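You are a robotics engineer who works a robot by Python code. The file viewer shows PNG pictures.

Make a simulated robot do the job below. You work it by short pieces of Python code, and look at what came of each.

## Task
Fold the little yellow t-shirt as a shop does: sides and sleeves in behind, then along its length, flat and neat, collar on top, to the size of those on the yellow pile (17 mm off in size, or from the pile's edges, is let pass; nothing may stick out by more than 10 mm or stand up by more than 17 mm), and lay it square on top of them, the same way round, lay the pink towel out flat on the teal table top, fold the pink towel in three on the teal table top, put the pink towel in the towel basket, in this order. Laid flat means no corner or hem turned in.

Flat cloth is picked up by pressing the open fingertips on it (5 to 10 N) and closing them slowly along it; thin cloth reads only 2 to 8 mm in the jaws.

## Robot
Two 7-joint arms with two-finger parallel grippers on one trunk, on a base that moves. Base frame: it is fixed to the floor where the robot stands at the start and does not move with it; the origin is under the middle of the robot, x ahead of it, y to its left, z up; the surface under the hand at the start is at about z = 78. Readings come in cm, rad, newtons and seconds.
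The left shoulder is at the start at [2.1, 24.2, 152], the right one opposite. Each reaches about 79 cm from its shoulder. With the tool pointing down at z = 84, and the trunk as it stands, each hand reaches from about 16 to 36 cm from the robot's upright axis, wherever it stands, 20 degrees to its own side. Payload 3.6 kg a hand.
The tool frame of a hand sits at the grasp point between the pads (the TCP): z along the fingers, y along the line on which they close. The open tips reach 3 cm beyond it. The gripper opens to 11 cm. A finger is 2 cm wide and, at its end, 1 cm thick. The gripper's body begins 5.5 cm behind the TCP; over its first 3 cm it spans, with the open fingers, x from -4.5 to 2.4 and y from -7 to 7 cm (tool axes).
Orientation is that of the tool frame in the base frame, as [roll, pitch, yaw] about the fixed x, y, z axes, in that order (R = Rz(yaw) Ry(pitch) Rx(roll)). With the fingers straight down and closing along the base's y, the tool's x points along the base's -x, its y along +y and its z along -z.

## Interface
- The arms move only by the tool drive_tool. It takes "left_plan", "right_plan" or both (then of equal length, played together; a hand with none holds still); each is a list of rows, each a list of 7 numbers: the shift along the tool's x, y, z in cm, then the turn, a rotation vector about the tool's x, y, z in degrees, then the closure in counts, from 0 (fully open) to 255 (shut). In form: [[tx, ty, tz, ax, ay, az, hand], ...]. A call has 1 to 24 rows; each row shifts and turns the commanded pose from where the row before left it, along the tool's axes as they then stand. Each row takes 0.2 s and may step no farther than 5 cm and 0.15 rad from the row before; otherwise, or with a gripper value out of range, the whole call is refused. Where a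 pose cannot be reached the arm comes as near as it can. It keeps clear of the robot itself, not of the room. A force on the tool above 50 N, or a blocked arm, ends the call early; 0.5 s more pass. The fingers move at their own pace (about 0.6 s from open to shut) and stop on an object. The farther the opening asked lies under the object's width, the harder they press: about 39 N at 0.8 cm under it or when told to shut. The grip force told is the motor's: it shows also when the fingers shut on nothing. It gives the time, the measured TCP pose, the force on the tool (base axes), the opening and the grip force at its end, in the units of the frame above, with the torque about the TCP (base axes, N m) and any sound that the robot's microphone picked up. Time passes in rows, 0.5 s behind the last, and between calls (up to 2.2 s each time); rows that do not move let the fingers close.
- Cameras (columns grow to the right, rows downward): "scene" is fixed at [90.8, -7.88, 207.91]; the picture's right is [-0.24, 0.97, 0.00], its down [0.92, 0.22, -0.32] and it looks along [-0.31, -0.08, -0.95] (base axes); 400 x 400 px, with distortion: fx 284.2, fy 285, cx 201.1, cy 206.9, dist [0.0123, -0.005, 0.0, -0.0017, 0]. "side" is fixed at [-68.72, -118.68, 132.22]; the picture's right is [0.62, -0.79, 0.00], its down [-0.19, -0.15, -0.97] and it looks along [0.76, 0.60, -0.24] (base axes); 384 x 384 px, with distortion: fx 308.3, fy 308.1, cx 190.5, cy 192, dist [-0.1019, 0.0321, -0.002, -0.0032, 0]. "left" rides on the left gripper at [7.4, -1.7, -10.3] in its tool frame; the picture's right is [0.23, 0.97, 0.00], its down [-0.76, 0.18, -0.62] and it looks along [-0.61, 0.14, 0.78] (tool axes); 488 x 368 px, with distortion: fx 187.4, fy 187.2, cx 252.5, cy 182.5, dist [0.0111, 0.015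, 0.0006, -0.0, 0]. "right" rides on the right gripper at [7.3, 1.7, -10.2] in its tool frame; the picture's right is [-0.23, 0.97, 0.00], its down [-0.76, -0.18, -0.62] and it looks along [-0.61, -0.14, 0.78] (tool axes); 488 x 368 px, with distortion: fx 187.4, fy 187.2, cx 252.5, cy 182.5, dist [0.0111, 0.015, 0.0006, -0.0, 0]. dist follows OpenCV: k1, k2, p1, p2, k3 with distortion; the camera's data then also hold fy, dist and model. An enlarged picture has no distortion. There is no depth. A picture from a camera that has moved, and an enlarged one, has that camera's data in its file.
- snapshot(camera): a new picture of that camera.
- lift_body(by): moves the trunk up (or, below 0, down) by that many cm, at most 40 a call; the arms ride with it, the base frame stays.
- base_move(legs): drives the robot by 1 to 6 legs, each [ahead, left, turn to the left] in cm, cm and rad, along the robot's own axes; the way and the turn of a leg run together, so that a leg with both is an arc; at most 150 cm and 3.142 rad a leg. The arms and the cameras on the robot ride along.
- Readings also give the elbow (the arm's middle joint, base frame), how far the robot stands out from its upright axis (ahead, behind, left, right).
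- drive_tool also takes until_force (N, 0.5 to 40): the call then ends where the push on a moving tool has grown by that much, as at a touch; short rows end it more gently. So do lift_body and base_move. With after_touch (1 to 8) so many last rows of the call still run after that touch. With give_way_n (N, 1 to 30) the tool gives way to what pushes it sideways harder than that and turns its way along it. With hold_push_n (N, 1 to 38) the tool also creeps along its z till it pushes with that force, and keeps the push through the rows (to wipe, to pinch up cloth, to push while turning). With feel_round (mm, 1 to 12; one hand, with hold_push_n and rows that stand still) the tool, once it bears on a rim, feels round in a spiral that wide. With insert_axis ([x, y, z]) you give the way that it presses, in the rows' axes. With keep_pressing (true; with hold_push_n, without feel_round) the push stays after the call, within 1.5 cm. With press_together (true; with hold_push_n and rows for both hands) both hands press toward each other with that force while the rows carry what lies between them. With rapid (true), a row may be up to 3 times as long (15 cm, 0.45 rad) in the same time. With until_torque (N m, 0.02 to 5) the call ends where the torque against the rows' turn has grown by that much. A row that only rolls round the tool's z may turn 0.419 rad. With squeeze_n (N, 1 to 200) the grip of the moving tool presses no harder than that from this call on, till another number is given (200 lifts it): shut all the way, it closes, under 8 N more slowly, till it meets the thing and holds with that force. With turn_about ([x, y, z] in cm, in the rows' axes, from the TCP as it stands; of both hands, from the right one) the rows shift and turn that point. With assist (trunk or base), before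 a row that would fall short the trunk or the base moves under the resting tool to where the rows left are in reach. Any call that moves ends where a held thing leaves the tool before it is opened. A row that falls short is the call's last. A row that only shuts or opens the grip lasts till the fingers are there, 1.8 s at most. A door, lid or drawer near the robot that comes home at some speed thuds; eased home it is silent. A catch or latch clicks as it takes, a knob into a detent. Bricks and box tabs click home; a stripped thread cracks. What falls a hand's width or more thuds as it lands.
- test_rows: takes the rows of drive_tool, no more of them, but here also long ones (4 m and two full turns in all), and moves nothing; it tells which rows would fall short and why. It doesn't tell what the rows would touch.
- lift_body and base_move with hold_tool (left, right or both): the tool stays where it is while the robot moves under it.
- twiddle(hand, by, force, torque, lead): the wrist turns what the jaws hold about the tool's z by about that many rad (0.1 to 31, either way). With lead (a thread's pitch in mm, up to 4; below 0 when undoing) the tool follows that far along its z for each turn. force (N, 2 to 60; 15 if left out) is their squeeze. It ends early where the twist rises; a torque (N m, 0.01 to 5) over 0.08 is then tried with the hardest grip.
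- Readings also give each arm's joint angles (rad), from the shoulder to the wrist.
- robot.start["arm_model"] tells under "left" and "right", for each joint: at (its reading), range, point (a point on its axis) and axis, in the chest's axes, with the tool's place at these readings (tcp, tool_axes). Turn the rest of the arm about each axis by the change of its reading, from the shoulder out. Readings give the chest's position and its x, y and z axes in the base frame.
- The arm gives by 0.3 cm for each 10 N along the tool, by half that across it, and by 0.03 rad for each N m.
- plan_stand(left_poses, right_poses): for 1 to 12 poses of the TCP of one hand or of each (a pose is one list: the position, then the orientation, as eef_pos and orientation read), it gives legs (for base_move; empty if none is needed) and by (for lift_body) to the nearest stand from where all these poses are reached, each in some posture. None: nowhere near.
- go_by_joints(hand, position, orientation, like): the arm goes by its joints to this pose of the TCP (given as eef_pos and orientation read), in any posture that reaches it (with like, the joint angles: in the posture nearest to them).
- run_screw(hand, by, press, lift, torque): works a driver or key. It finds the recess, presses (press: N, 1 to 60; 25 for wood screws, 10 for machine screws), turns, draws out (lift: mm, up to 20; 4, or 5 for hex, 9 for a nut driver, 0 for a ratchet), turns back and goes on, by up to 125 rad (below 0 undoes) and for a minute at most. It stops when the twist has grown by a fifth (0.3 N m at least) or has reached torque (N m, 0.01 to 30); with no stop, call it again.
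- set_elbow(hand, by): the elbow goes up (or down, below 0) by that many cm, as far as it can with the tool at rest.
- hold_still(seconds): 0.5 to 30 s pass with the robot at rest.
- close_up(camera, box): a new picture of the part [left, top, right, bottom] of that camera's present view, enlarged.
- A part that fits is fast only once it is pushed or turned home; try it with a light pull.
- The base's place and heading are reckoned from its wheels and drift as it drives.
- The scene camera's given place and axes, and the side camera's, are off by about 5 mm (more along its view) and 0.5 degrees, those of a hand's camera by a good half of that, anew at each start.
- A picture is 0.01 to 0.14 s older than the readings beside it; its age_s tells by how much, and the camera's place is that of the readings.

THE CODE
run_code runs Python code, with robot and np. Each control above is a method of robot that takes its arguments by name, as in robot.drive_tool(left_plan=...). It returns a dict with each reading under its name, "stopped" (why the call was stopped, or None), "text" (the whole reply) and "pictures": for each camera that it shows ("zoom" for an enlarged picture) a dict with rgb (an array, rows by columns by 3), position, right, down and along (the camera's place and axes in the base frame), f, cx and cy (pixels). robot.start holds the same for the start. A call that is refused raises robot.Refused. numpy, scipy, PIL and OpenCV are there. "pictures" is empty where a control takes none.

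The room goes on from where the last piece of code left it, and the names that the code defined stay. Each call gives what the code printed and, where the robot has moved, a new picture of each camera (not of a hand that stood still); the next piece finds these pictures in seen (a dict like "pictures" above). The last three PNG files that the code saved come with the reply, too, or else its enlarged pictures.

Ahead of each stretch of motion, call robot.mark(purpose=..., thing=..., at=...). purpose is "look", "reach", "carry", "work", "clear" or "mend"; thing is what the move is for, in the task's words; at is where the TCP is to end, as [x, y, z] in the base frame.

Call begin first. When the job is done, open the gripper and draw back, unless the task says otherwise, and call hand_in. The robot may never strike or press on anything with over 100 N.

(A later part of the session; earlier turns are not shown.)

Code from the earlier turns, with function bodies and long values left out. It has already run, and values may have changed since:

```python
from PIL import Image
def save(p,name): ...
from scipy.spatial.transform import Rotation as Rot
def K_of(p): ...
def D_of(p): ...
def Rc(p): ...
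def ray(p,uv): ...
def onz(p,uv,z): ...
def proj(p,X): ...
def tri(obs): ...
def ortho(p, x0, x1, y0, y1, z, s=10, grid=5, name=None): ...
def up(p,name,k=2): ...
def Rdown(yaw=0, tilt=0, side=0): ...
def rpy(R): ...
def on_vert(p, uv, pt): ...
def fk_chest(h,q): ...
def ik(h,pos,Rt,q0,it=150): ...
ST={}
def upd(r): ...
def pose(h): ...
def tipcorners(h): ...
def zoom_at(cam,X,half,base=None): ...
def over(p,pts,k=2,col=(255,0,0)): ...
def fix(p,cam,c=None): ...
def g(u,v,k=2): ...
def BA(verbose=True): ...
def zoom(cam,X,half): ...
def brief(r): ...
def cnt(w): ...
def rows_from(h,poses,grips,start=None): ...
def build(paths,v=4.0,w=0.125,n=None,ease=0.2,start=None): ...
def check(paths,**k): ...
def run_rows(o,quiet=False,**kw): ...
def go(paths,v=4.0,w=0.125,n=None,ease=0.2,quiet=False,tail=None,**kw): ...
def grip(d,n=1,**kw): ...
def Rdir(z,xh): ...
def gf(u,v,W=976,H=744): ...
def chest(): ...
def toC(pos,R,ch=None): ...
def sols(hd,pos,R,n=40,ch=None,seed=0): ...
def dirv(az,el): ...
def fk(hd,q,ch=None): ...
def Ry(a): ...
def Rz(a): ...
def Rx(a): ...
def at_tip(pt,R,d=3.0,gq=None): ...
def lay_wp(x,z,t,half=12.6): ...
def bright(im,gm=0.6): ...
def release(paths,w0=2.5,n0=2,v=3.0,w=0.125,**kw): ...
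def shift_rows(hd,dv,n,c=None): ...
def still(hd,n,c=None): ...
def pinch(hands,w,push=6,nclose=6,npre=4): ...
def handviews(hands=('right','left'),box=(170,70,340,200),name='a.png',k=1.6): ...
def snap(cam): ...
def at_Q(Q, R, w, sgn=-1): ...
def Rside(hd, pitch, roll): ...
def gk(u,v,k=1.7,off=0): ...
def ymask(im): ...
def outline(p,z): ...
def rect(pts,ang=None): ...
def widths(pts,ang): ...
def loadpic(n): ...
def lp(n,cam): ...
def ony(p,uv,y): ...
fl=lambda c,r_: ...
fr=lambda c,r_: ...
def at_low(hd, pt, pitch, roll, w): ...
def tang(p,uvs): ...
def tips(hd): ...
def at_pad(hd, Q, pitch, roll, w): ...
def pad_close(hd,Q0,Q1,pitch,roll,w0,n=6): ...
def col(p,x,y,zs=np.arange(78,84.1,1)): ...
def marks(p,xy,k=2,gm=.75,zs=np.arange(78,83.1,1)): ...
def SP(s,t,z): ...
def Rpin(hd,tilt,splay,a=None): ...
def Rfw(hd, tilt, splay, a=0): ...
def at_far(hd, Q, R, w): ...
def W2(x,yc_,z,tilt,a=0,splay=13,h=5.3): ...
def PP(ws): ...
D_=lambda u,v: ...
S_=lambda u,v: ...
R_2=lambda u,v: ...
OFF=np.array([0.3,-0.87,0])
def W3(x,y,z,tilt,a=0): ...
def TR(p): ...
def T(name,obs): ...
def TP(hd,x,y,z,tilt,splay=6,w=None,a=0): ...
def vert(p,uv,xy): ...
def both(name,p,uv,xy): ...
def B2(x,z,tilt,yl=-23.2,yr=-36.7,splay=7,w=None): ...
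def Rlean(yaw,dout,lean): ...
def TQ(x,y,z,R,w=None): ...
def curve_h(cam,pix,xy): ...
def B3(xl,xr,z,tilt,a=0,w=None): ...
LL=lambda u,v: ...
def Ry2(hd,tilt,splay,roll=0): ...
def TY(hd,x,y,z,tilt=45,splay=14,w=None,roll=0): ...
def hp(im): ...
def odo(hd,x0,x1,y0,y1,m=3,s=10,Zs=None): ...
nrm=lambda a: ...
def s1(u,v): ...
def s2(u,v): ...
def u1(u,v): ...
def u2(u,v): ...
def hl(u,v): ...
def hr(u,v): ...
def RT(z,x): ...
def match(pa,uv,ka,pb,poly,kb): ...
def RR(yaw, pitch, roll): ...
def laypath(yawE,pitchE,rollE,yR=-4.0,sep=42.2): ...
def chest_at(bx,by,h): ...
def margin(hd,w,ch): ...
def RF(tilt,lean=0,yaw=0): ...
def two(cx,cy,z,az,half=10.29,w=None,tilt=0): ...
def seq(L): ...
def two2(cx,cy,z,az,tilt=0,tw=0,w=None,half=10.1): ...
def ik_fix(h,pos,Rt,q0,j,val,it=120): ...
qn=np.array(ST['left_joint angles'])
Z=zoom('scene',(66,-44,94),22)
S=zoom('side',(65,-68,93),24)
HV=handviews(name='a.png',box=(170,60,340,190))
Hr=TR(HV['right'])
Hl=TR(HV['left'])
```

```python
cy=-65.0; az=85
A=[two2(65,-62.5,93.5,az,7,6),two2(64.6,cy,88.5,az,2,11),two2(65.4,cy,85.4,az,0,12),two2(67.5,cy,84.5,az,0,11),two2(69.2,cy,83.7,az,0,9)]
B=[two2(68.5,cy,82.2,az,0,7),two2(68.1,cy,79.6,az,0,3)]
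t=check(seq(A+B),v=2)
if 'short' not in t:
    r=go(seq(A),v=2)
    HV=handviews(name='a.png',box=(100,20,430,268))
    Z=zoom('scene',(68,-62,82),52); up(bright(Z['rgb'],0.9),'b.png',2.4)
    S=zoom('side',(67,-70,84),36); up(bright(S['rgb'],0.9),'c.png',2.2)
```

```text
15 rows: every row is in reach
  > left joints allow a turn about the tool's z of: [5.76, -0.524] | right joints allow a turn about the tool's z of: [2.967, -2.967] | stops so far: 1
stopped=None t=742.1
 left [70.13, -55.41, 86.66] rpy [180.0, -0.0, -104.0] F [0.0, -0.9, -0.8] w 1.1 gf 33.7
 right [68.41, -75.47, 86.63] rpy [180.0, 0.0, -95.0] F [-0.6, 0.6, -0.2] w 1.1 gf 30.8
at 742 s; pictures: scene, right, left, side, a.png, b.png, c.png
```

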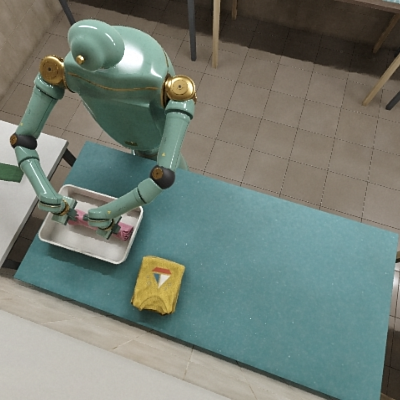

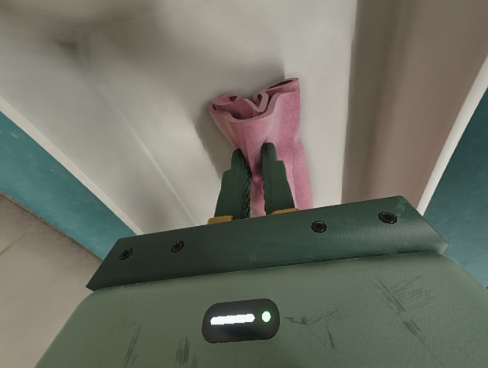

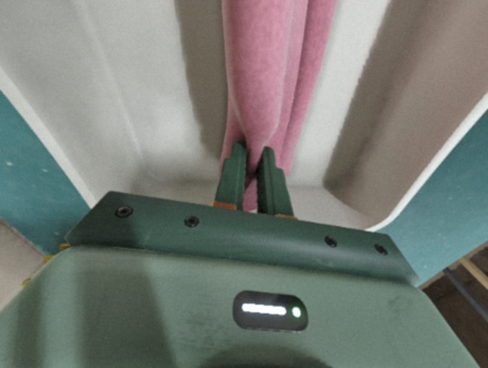

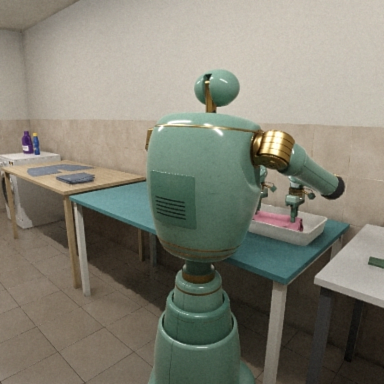

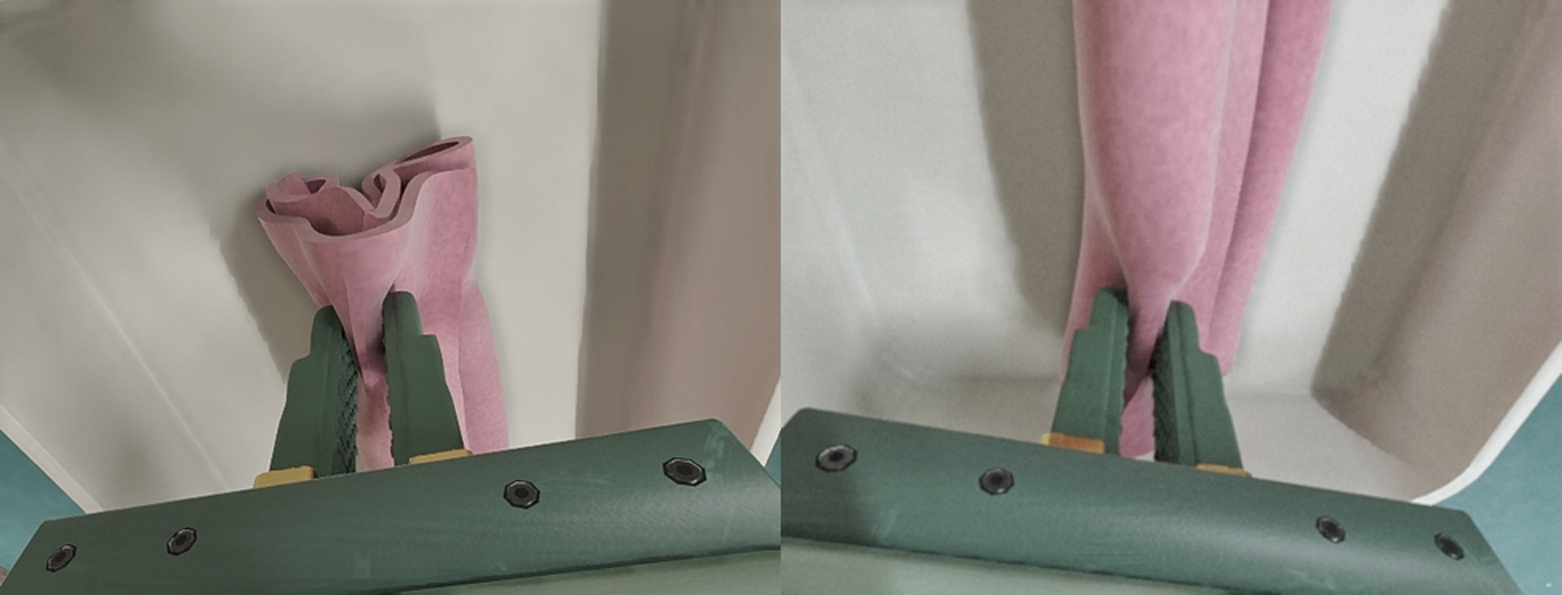

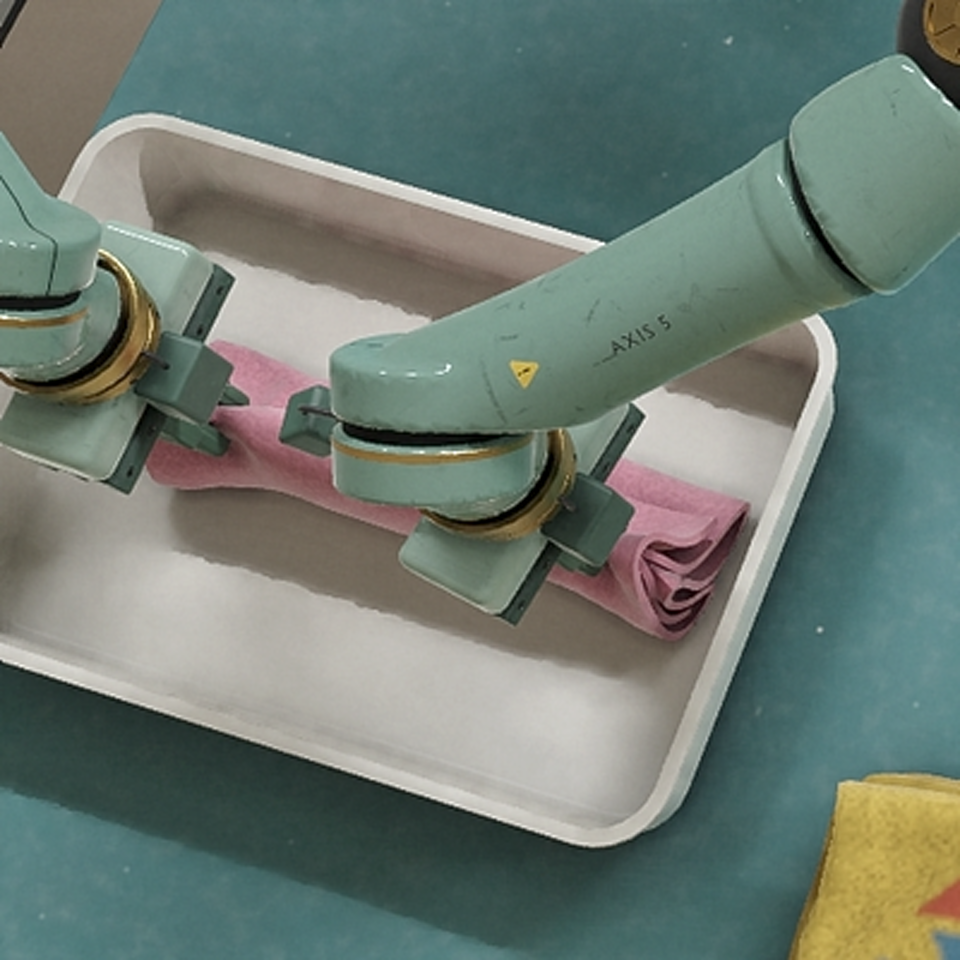

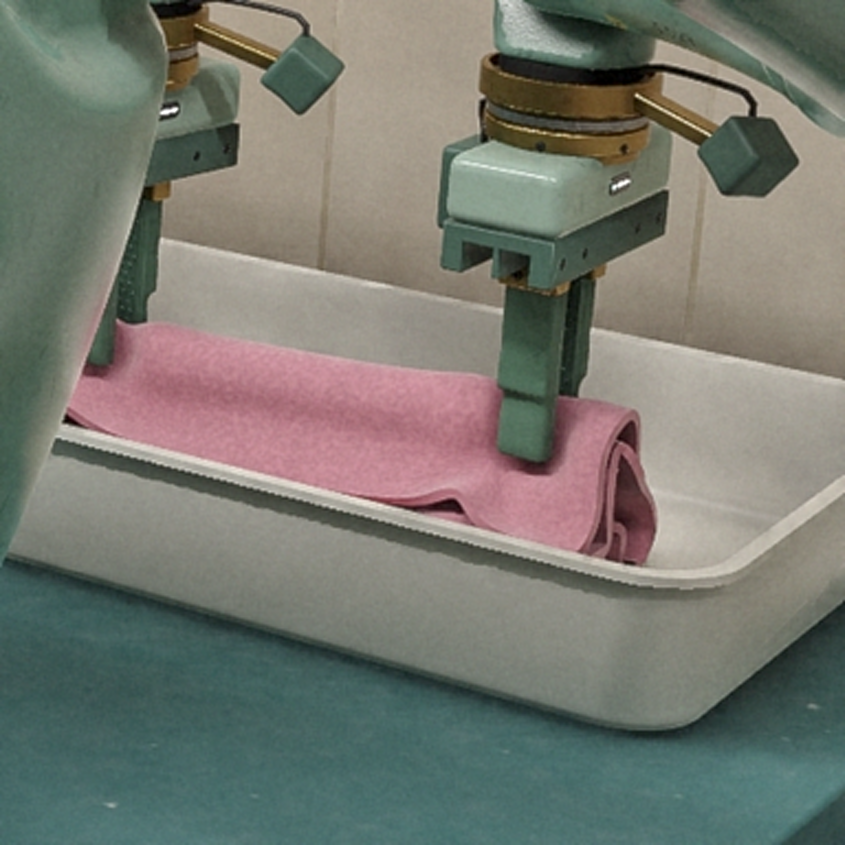

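```python
Z=zoom('scene',(68.5,-51,81.5),17); up(bright(Z['rgb'],0.8),'b.png',2.2)
HV=handviews(name='a.png',box=(185,65,325,170))
```

```text
at 742 s; pictures: b.png, a.png
```

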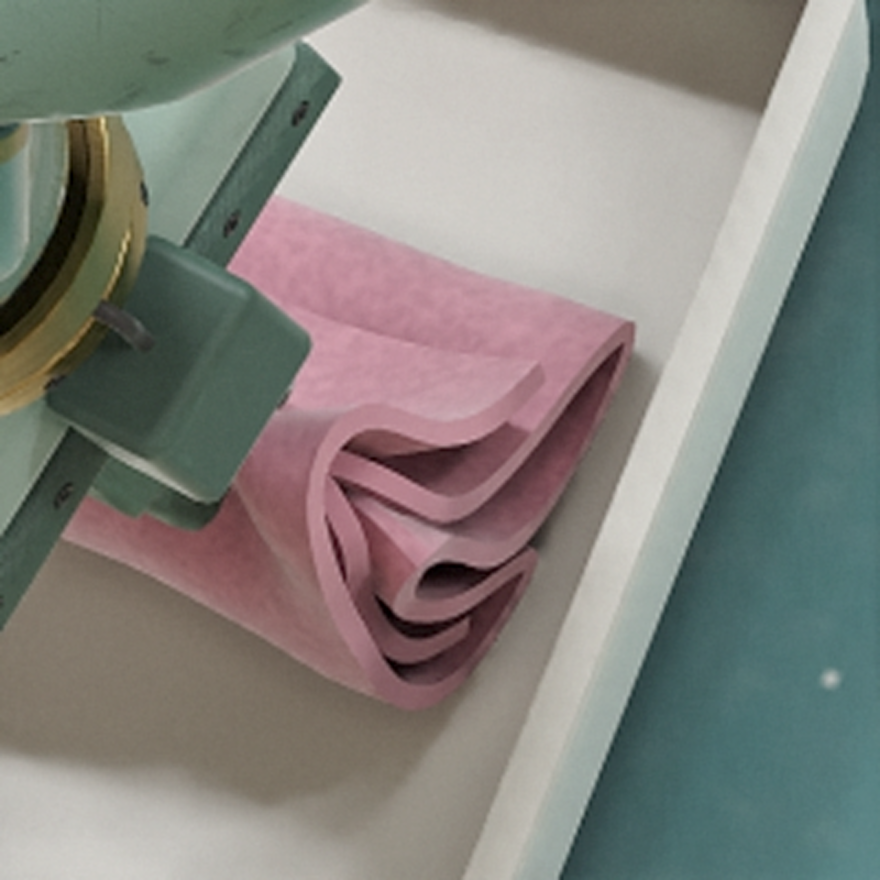

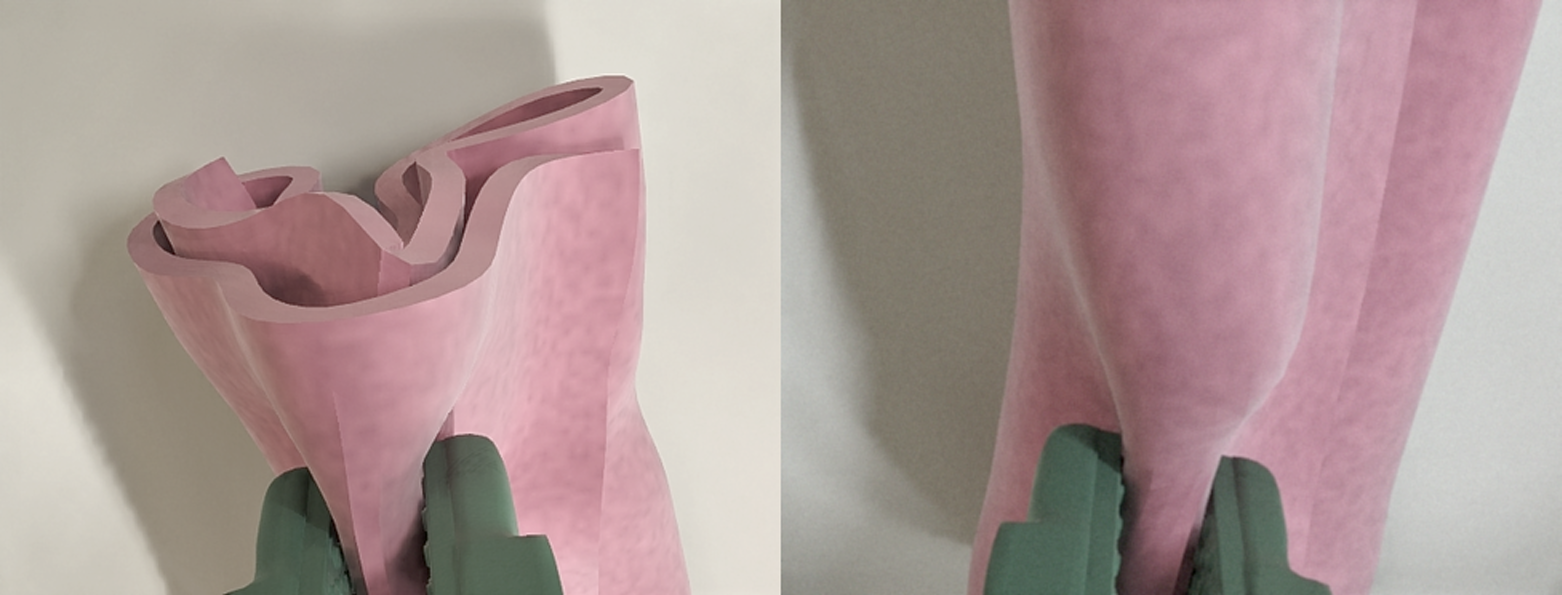

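```python
A=[two2(67.6,cy,83.6,az,0,10),two2(66.4,cy,82.9,az,0,10)]
t=check(seq(A),n=4)
if 'short' not in t:
    r=go(seq(A),n=4)
    Z=zoom('scene',(67.5,-51,81),19); up(bright(Z['rgb'],0.8),'b.png',2.2)
    HV=handviews(name='a.png',box=(150,50,360,208))
```

```text
4 rows: every row is in reach
  > left joints allow a turn about the tool's z of: [5.76, -0.175] | right joints allow a turn about the tool's z of: [2.967, -2.967] | stops so far: 1
stopped=None t=743.3
 left [67.51, -55.31, 85.96] rpy [-180.0, 0.0, -106.0] F [0.5, -1.8, -0.7] w 1.1 gf 34.0
 right [65.65, -75.43, 85.97] rpy [-180.0, -0.0, -95.0] F [0.0, 2.0, -0.1] w 1.1 gf 31.0
at 743 s; pictures: scene, right, left, side, b.png, a.png
```

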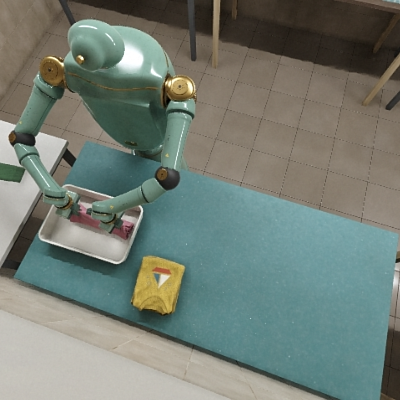

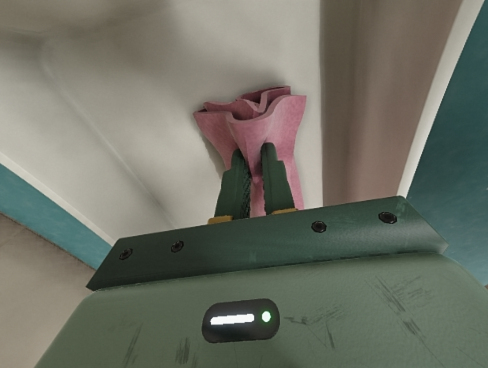

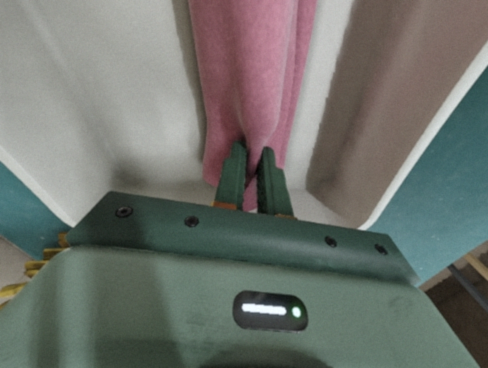

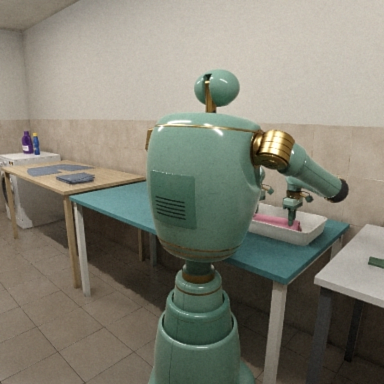

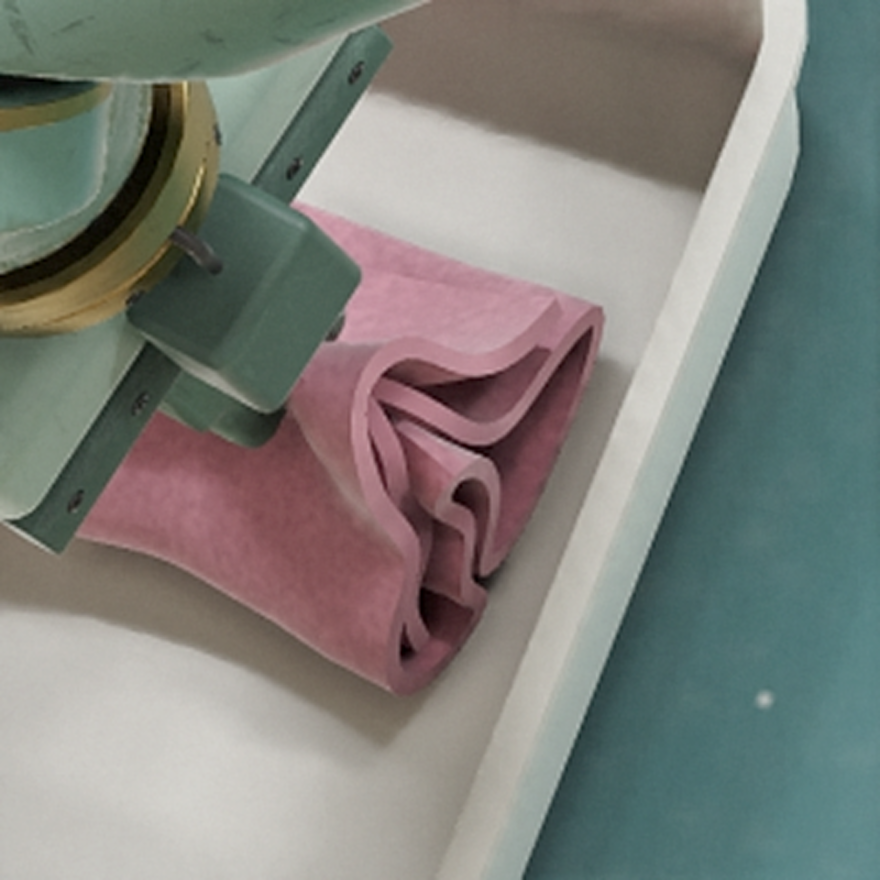

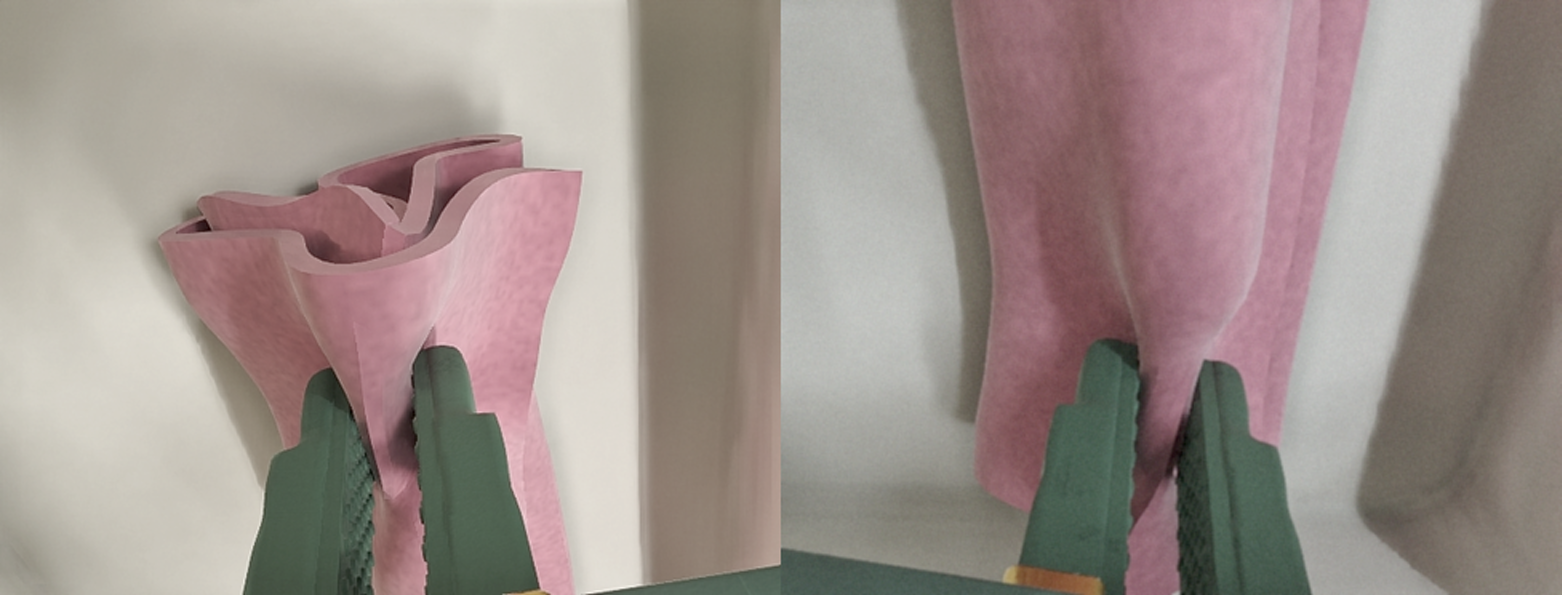

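```python
A=[two2(67.0,cy,81.8,az,0,7,w=1.0),two2(67.3,cy,81.0,az,0,5,w=2.6),two2(67.4,cy,80.2,az,0,3,w=3.0)]
A[0]={h:(A[0][h][0],A[0][h][1],255) for h in A[0]}
t=check(seq(A),n=7)
if 'short' not in t:
    r=go(seq(A),n=7)
    Z=zoom('scene',(67.5,-51,80),21); up(bright(Z['rgb'],0.8),'b.png',2.2)
    HV=handviews(name='a.png',box=(130,40,400,243))
```

```text
7 rows: every row is in reach
  > left joints allow a turn about the tool's z of: [5.76, -0.175] | right joints allow a turn about the tool's z of: [2.967, -2.967] | stops so far: 1
stopped=None t=745.0
 left [68.3, -55.34, 83.35] rpy [-180.0, -0.0, -98.0] F [-0.9, -0.5, 4.6] w 3.01 gf 0.1
 right [66.57, -75.47, 83.23] rpy [180.0, -0.0, -95.0] F [-0.7, 0.3, 2.0] w 2.94 gf 0.6
at 745 s; pictures: scene, right, left, side, b.png, a.png
```

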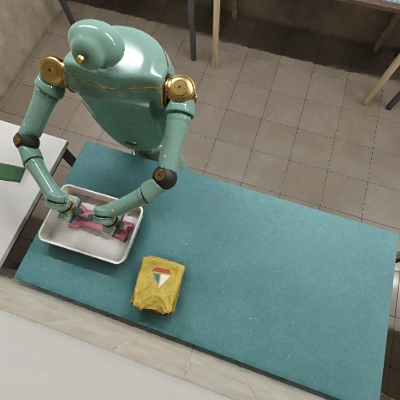

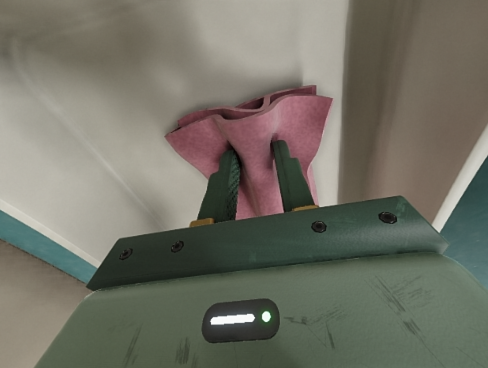

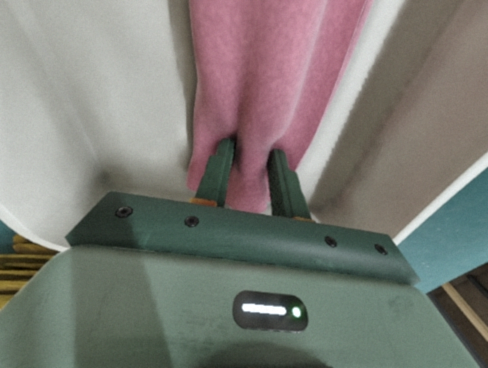

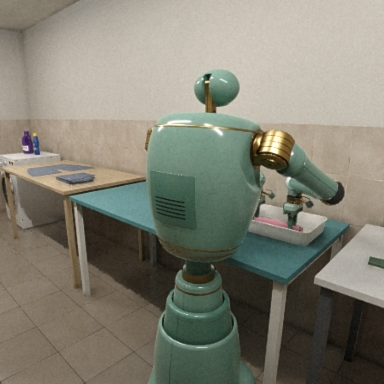

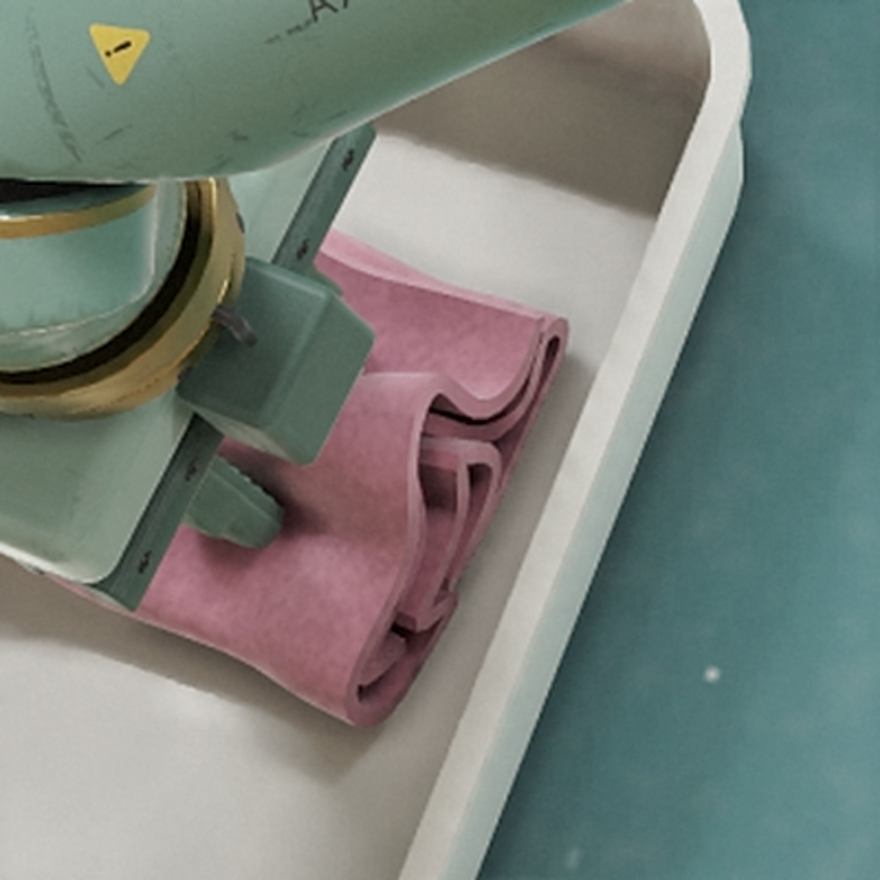

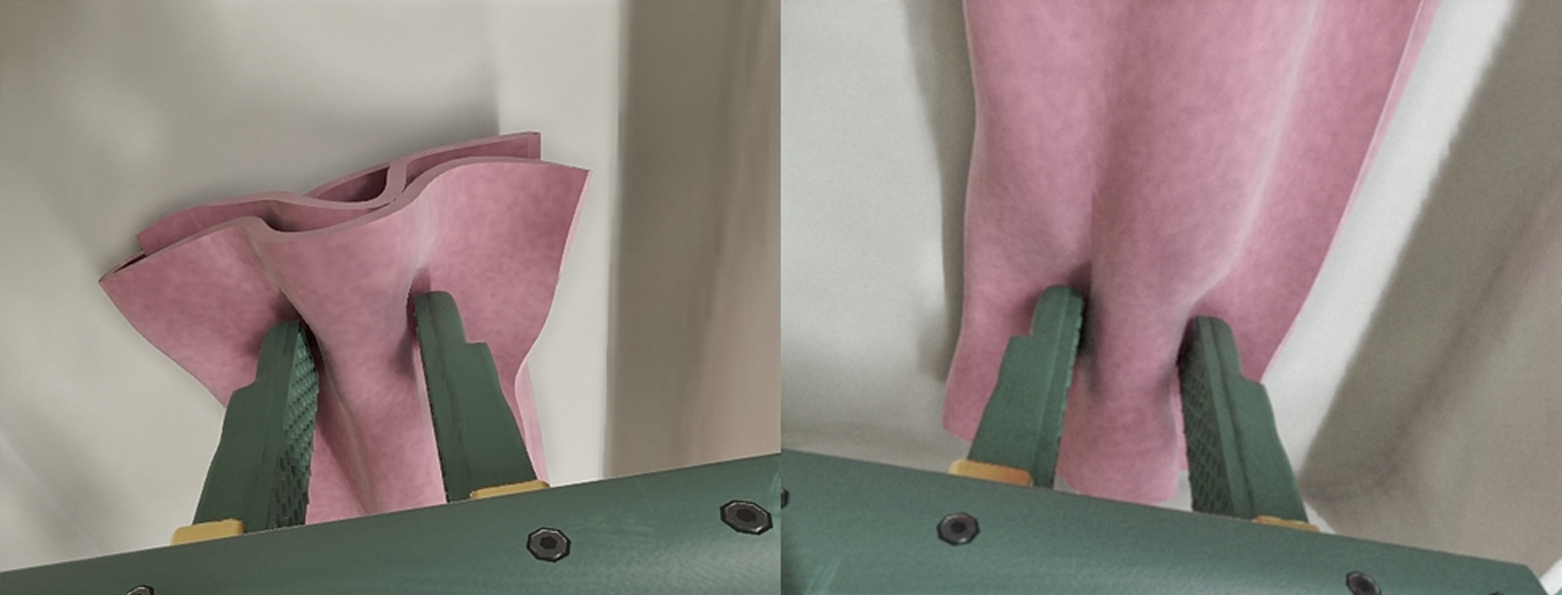

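```python
robot.mark(purpose='work',thing='pink towel',at=[68.3,-55.3,83])
o={h:still(h,2)+[[0,0,0,0,0,0,cnt(w)] for w in np.linspace(3,8,9)[1:]] for h in('left','right')}
r=run_rows(o,hold_push_n=4)
Z=zoom('scene',(67.5,-51,80),25); up(bright(Z['rgb'],0.8),'b.png',2.2)
HV=handviews(name='a.png',box=(100,20,430,268))
```

```text
> left joints allow a turn about the tool's z of: [5.76, -0.175] | right joints allow a turn about the tool's z of: [2.967, -2.793] | stops so far: 1
stopped=None t=753.6
 left [68.33, -55.35, 83.3] rpy [-180.0, 0.0, -98.0] F [-1.2, -0.4, 3.7] w 7.98 gf 0.0
 right [66.58, -75.45, 82.5] rpy [-180.0, 0.0, -95.0] F [-0.7, 0.2, 3.3] w 7.94 gf 0.0
at 754 s; pictures: scene, right, left, side, b.png, a.png
```

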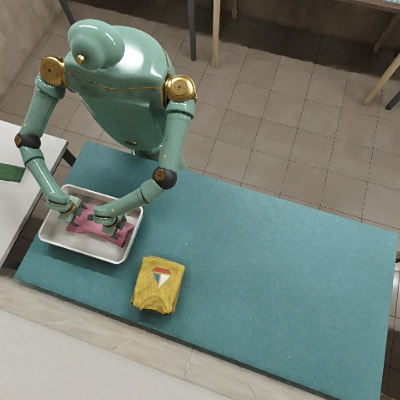

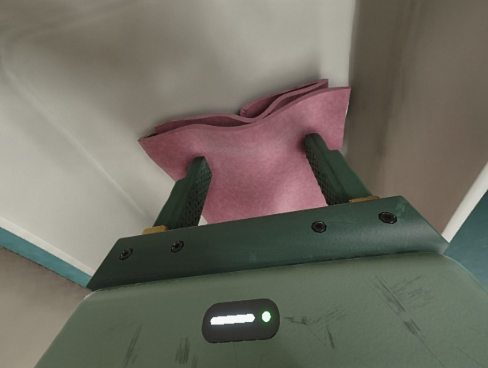

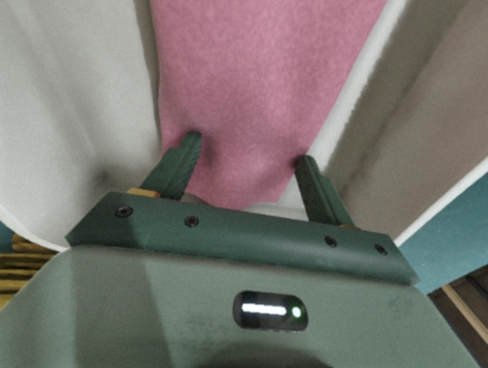

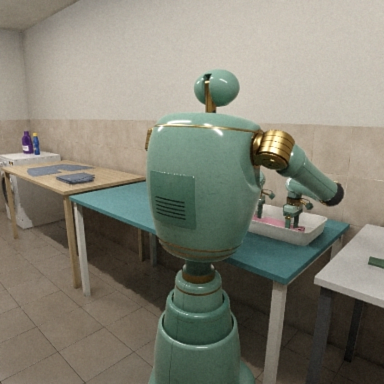

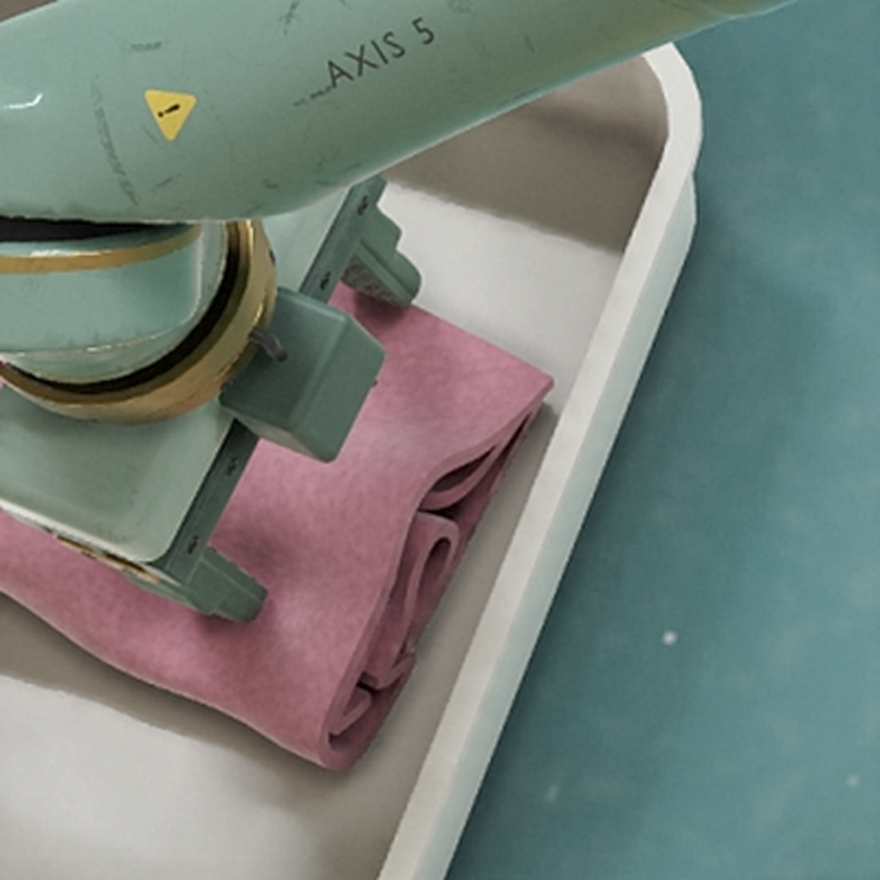

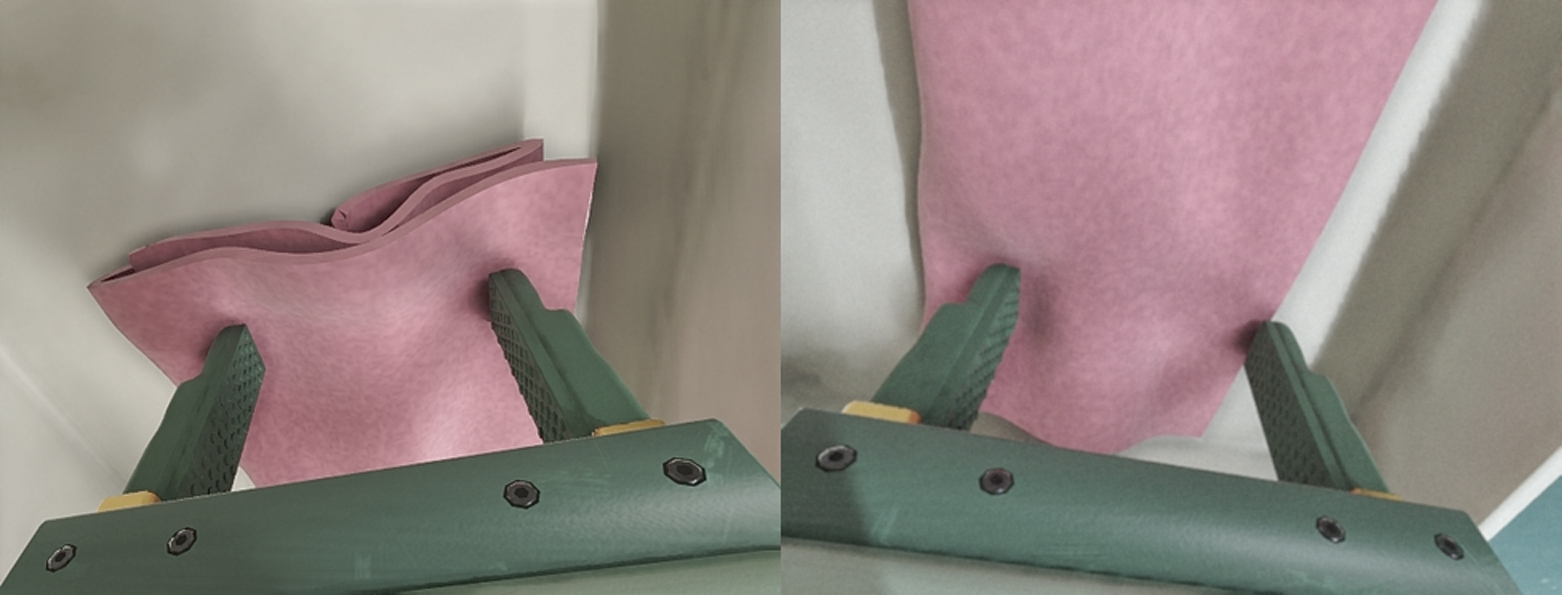

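```python
robot.mark(purpose='clear',thing='pink towel',at=[68,-55,92])
A=[two2(67.4,cy,83,az,0,6,w=8),two2(67.4,cy+0.5,89,az,3,10,w=8,half=11)]
t=check(seq(A),v=2.5)
if 'short' not in t:
    r=go(seq(A),v=2.5)
    Z=zoom('scene',(67.5,-51,80),25); up(bright(Z['rgb'],0.8),'b.png',2.2)
    HV=handviews(name='a.png',box=(120,20,400,230))
    Z2=zoom('scene',(68,-65,80),50); ortho(Z2,52,86,-88,-44,79.5,s=20,grid=5,name='c.png')
```

```text
5 rows: every row is in reach
  > left joints allow a turn about the tool's z of: [5.934, -0.524] | right joints allow a turn about the tool's z of: [2.967, -3.316] | stops so far: 1
stopped=None t=755.1
 left [68.67, -53.87, 91.8] rpy [177.0, -0.0, -105.0] F [0.2, 0.2, -0.7] w 8.02 gf 0.0
 right [66.73, -75.91, 91.77] rpy [177.0, -0.0, -96.0] F [-0.5, 0.0, -0.2] w 7.98 gf 0.0
at 755 s; pictures: scene, right, left, side, b.png, a.png, c.png
```

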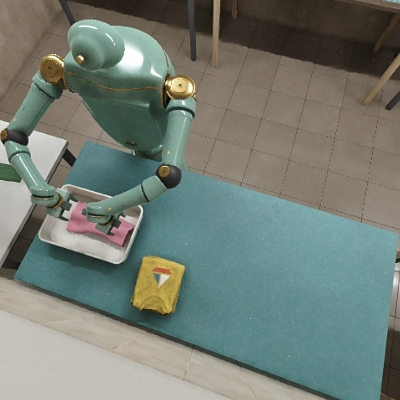

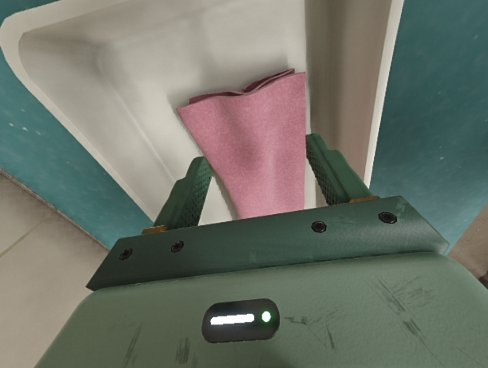

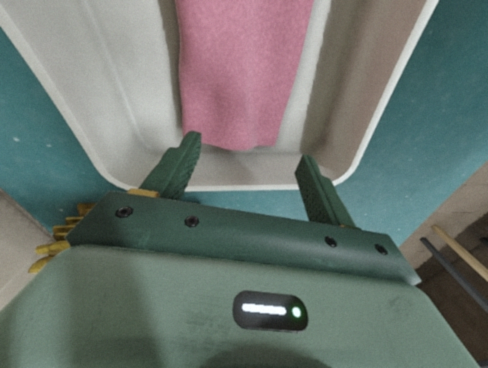

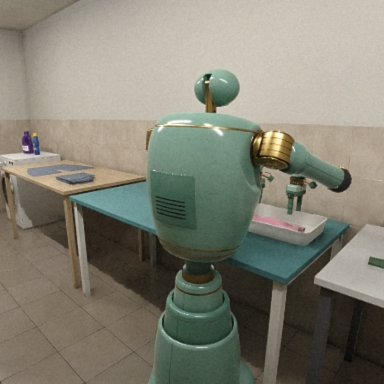

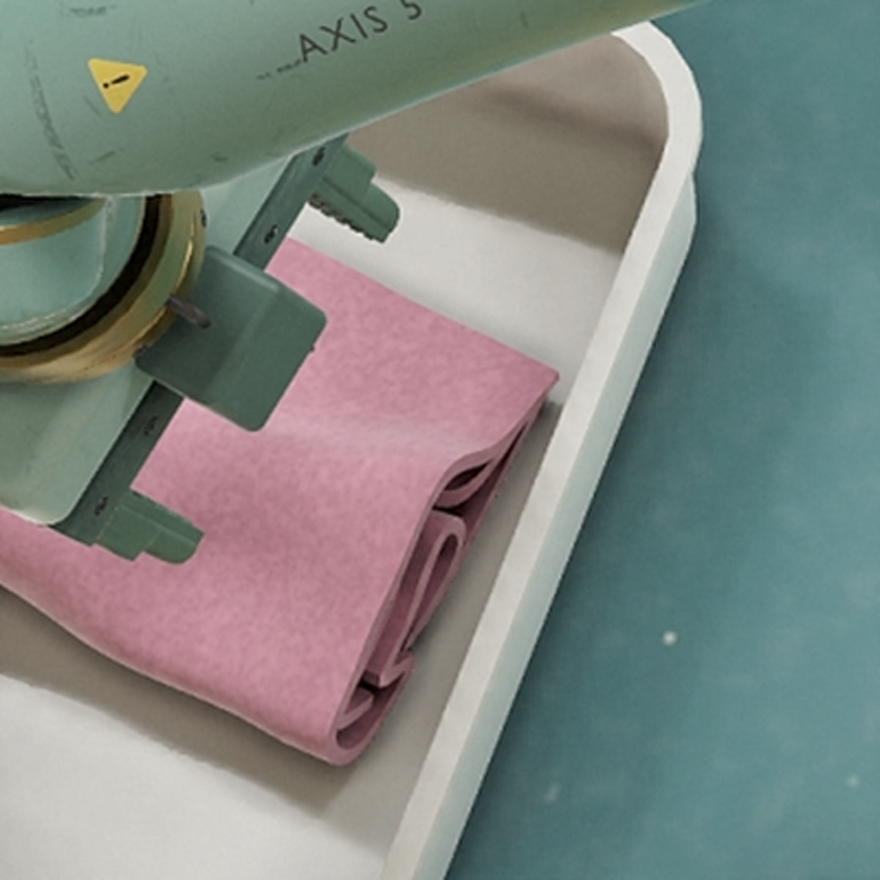

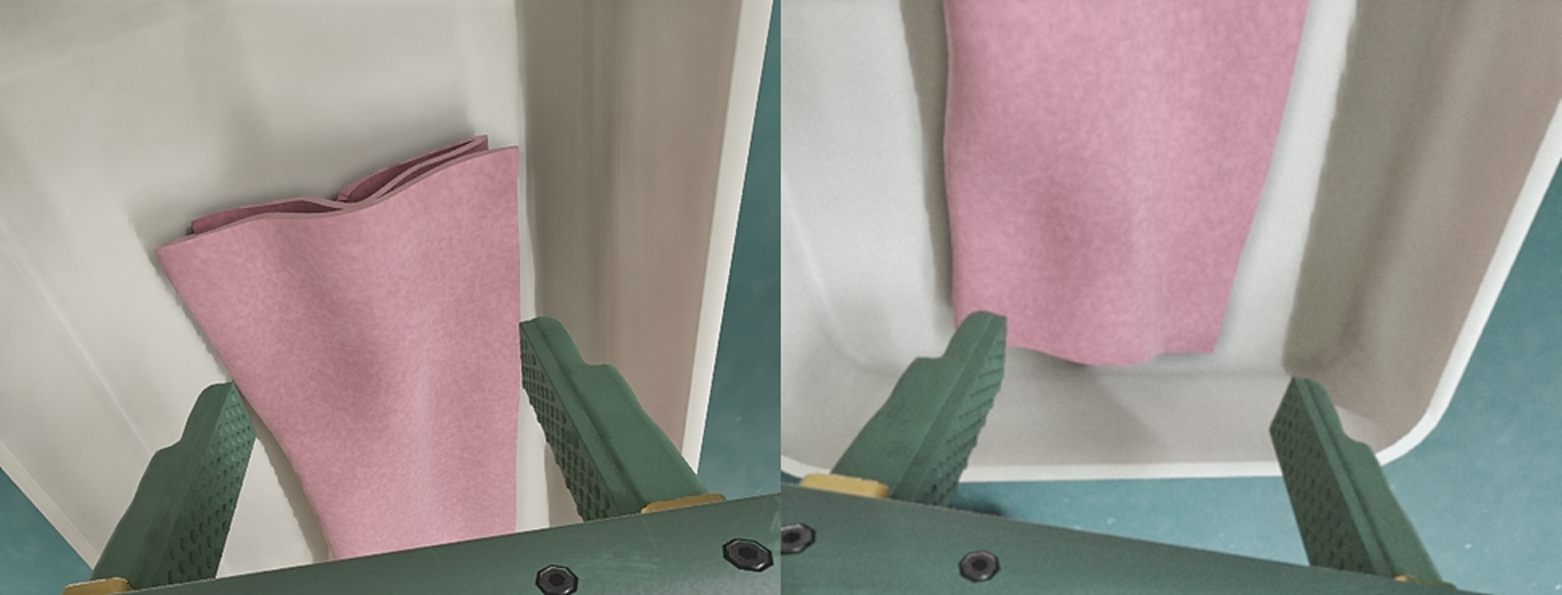

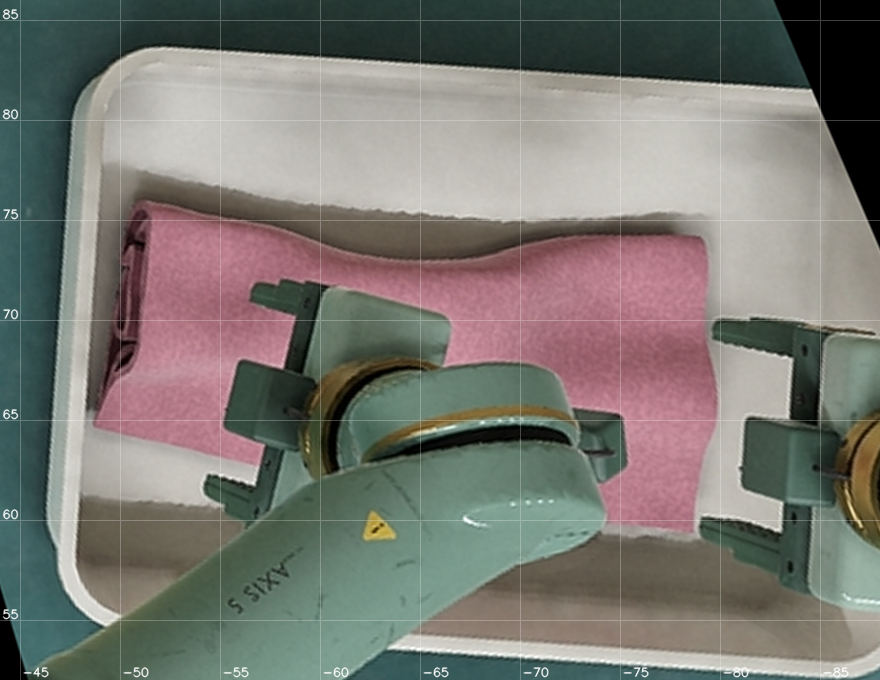

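```python
robot.mark(purpose='mend',thing='pink towel',at=[65,-54,83])
path={'left':[TQ(66,-53.8,87.5,Rdown(30),6),TQ(65,-53.8,84.5,Rdown(-9),5)],'right':[TQ(63.5,-75,87.5,Rdown(38),6),TQ(61.7,-74.5,84.5,Rdown(-7),5)]}
t=check(path,v=3)
if 'short' not in t:
    r=go(path,v=3); print(ST['left_joint angles'],ST['right_joint angles'])
    HV=handviews(name='a.png',box=(130,30,400,233))
    Z2=zoom('scene',(68,-65,80),50); ortho(Z2,52,86,-88,-44,79.5,s=20,grid=5,name='c.png')
    Z=zoom('scene',(66,-52,81),25); Image.fromarray(bright(over(Z,tips('left')-OFF,2.2),0.8)).save('b.png')
```

```text
16 rows: every row is in reach
  > left joints allow a turn about the tool's z of: [4.538, -1.571] | right joints allow a turn about the tool's z of: [1.222, -4.712] | stops so far: 1
stopped=None t=758.8
 left [65.06, -54.22, 87.51] rpy [180.0, -0.0, 171.0] F [0.0, 0.3, -0.5] w 5.1 gf 0.1
 right [61.78, -74.94, 87.53] rpy [180.0, -0.0, 173.0] F [-0.4, 0.0, 0.1] w 5.09 gf 0.0
[1.391, 0.232, -1.632, 1.384, 1.81, -1.674, 1.52] [1.19, 0.661, -1.395, 1.759, 1.737, -1.822, 1.777]
at 759 s; pictures: scene, right, left, side, a.png, c.png, b.png
```

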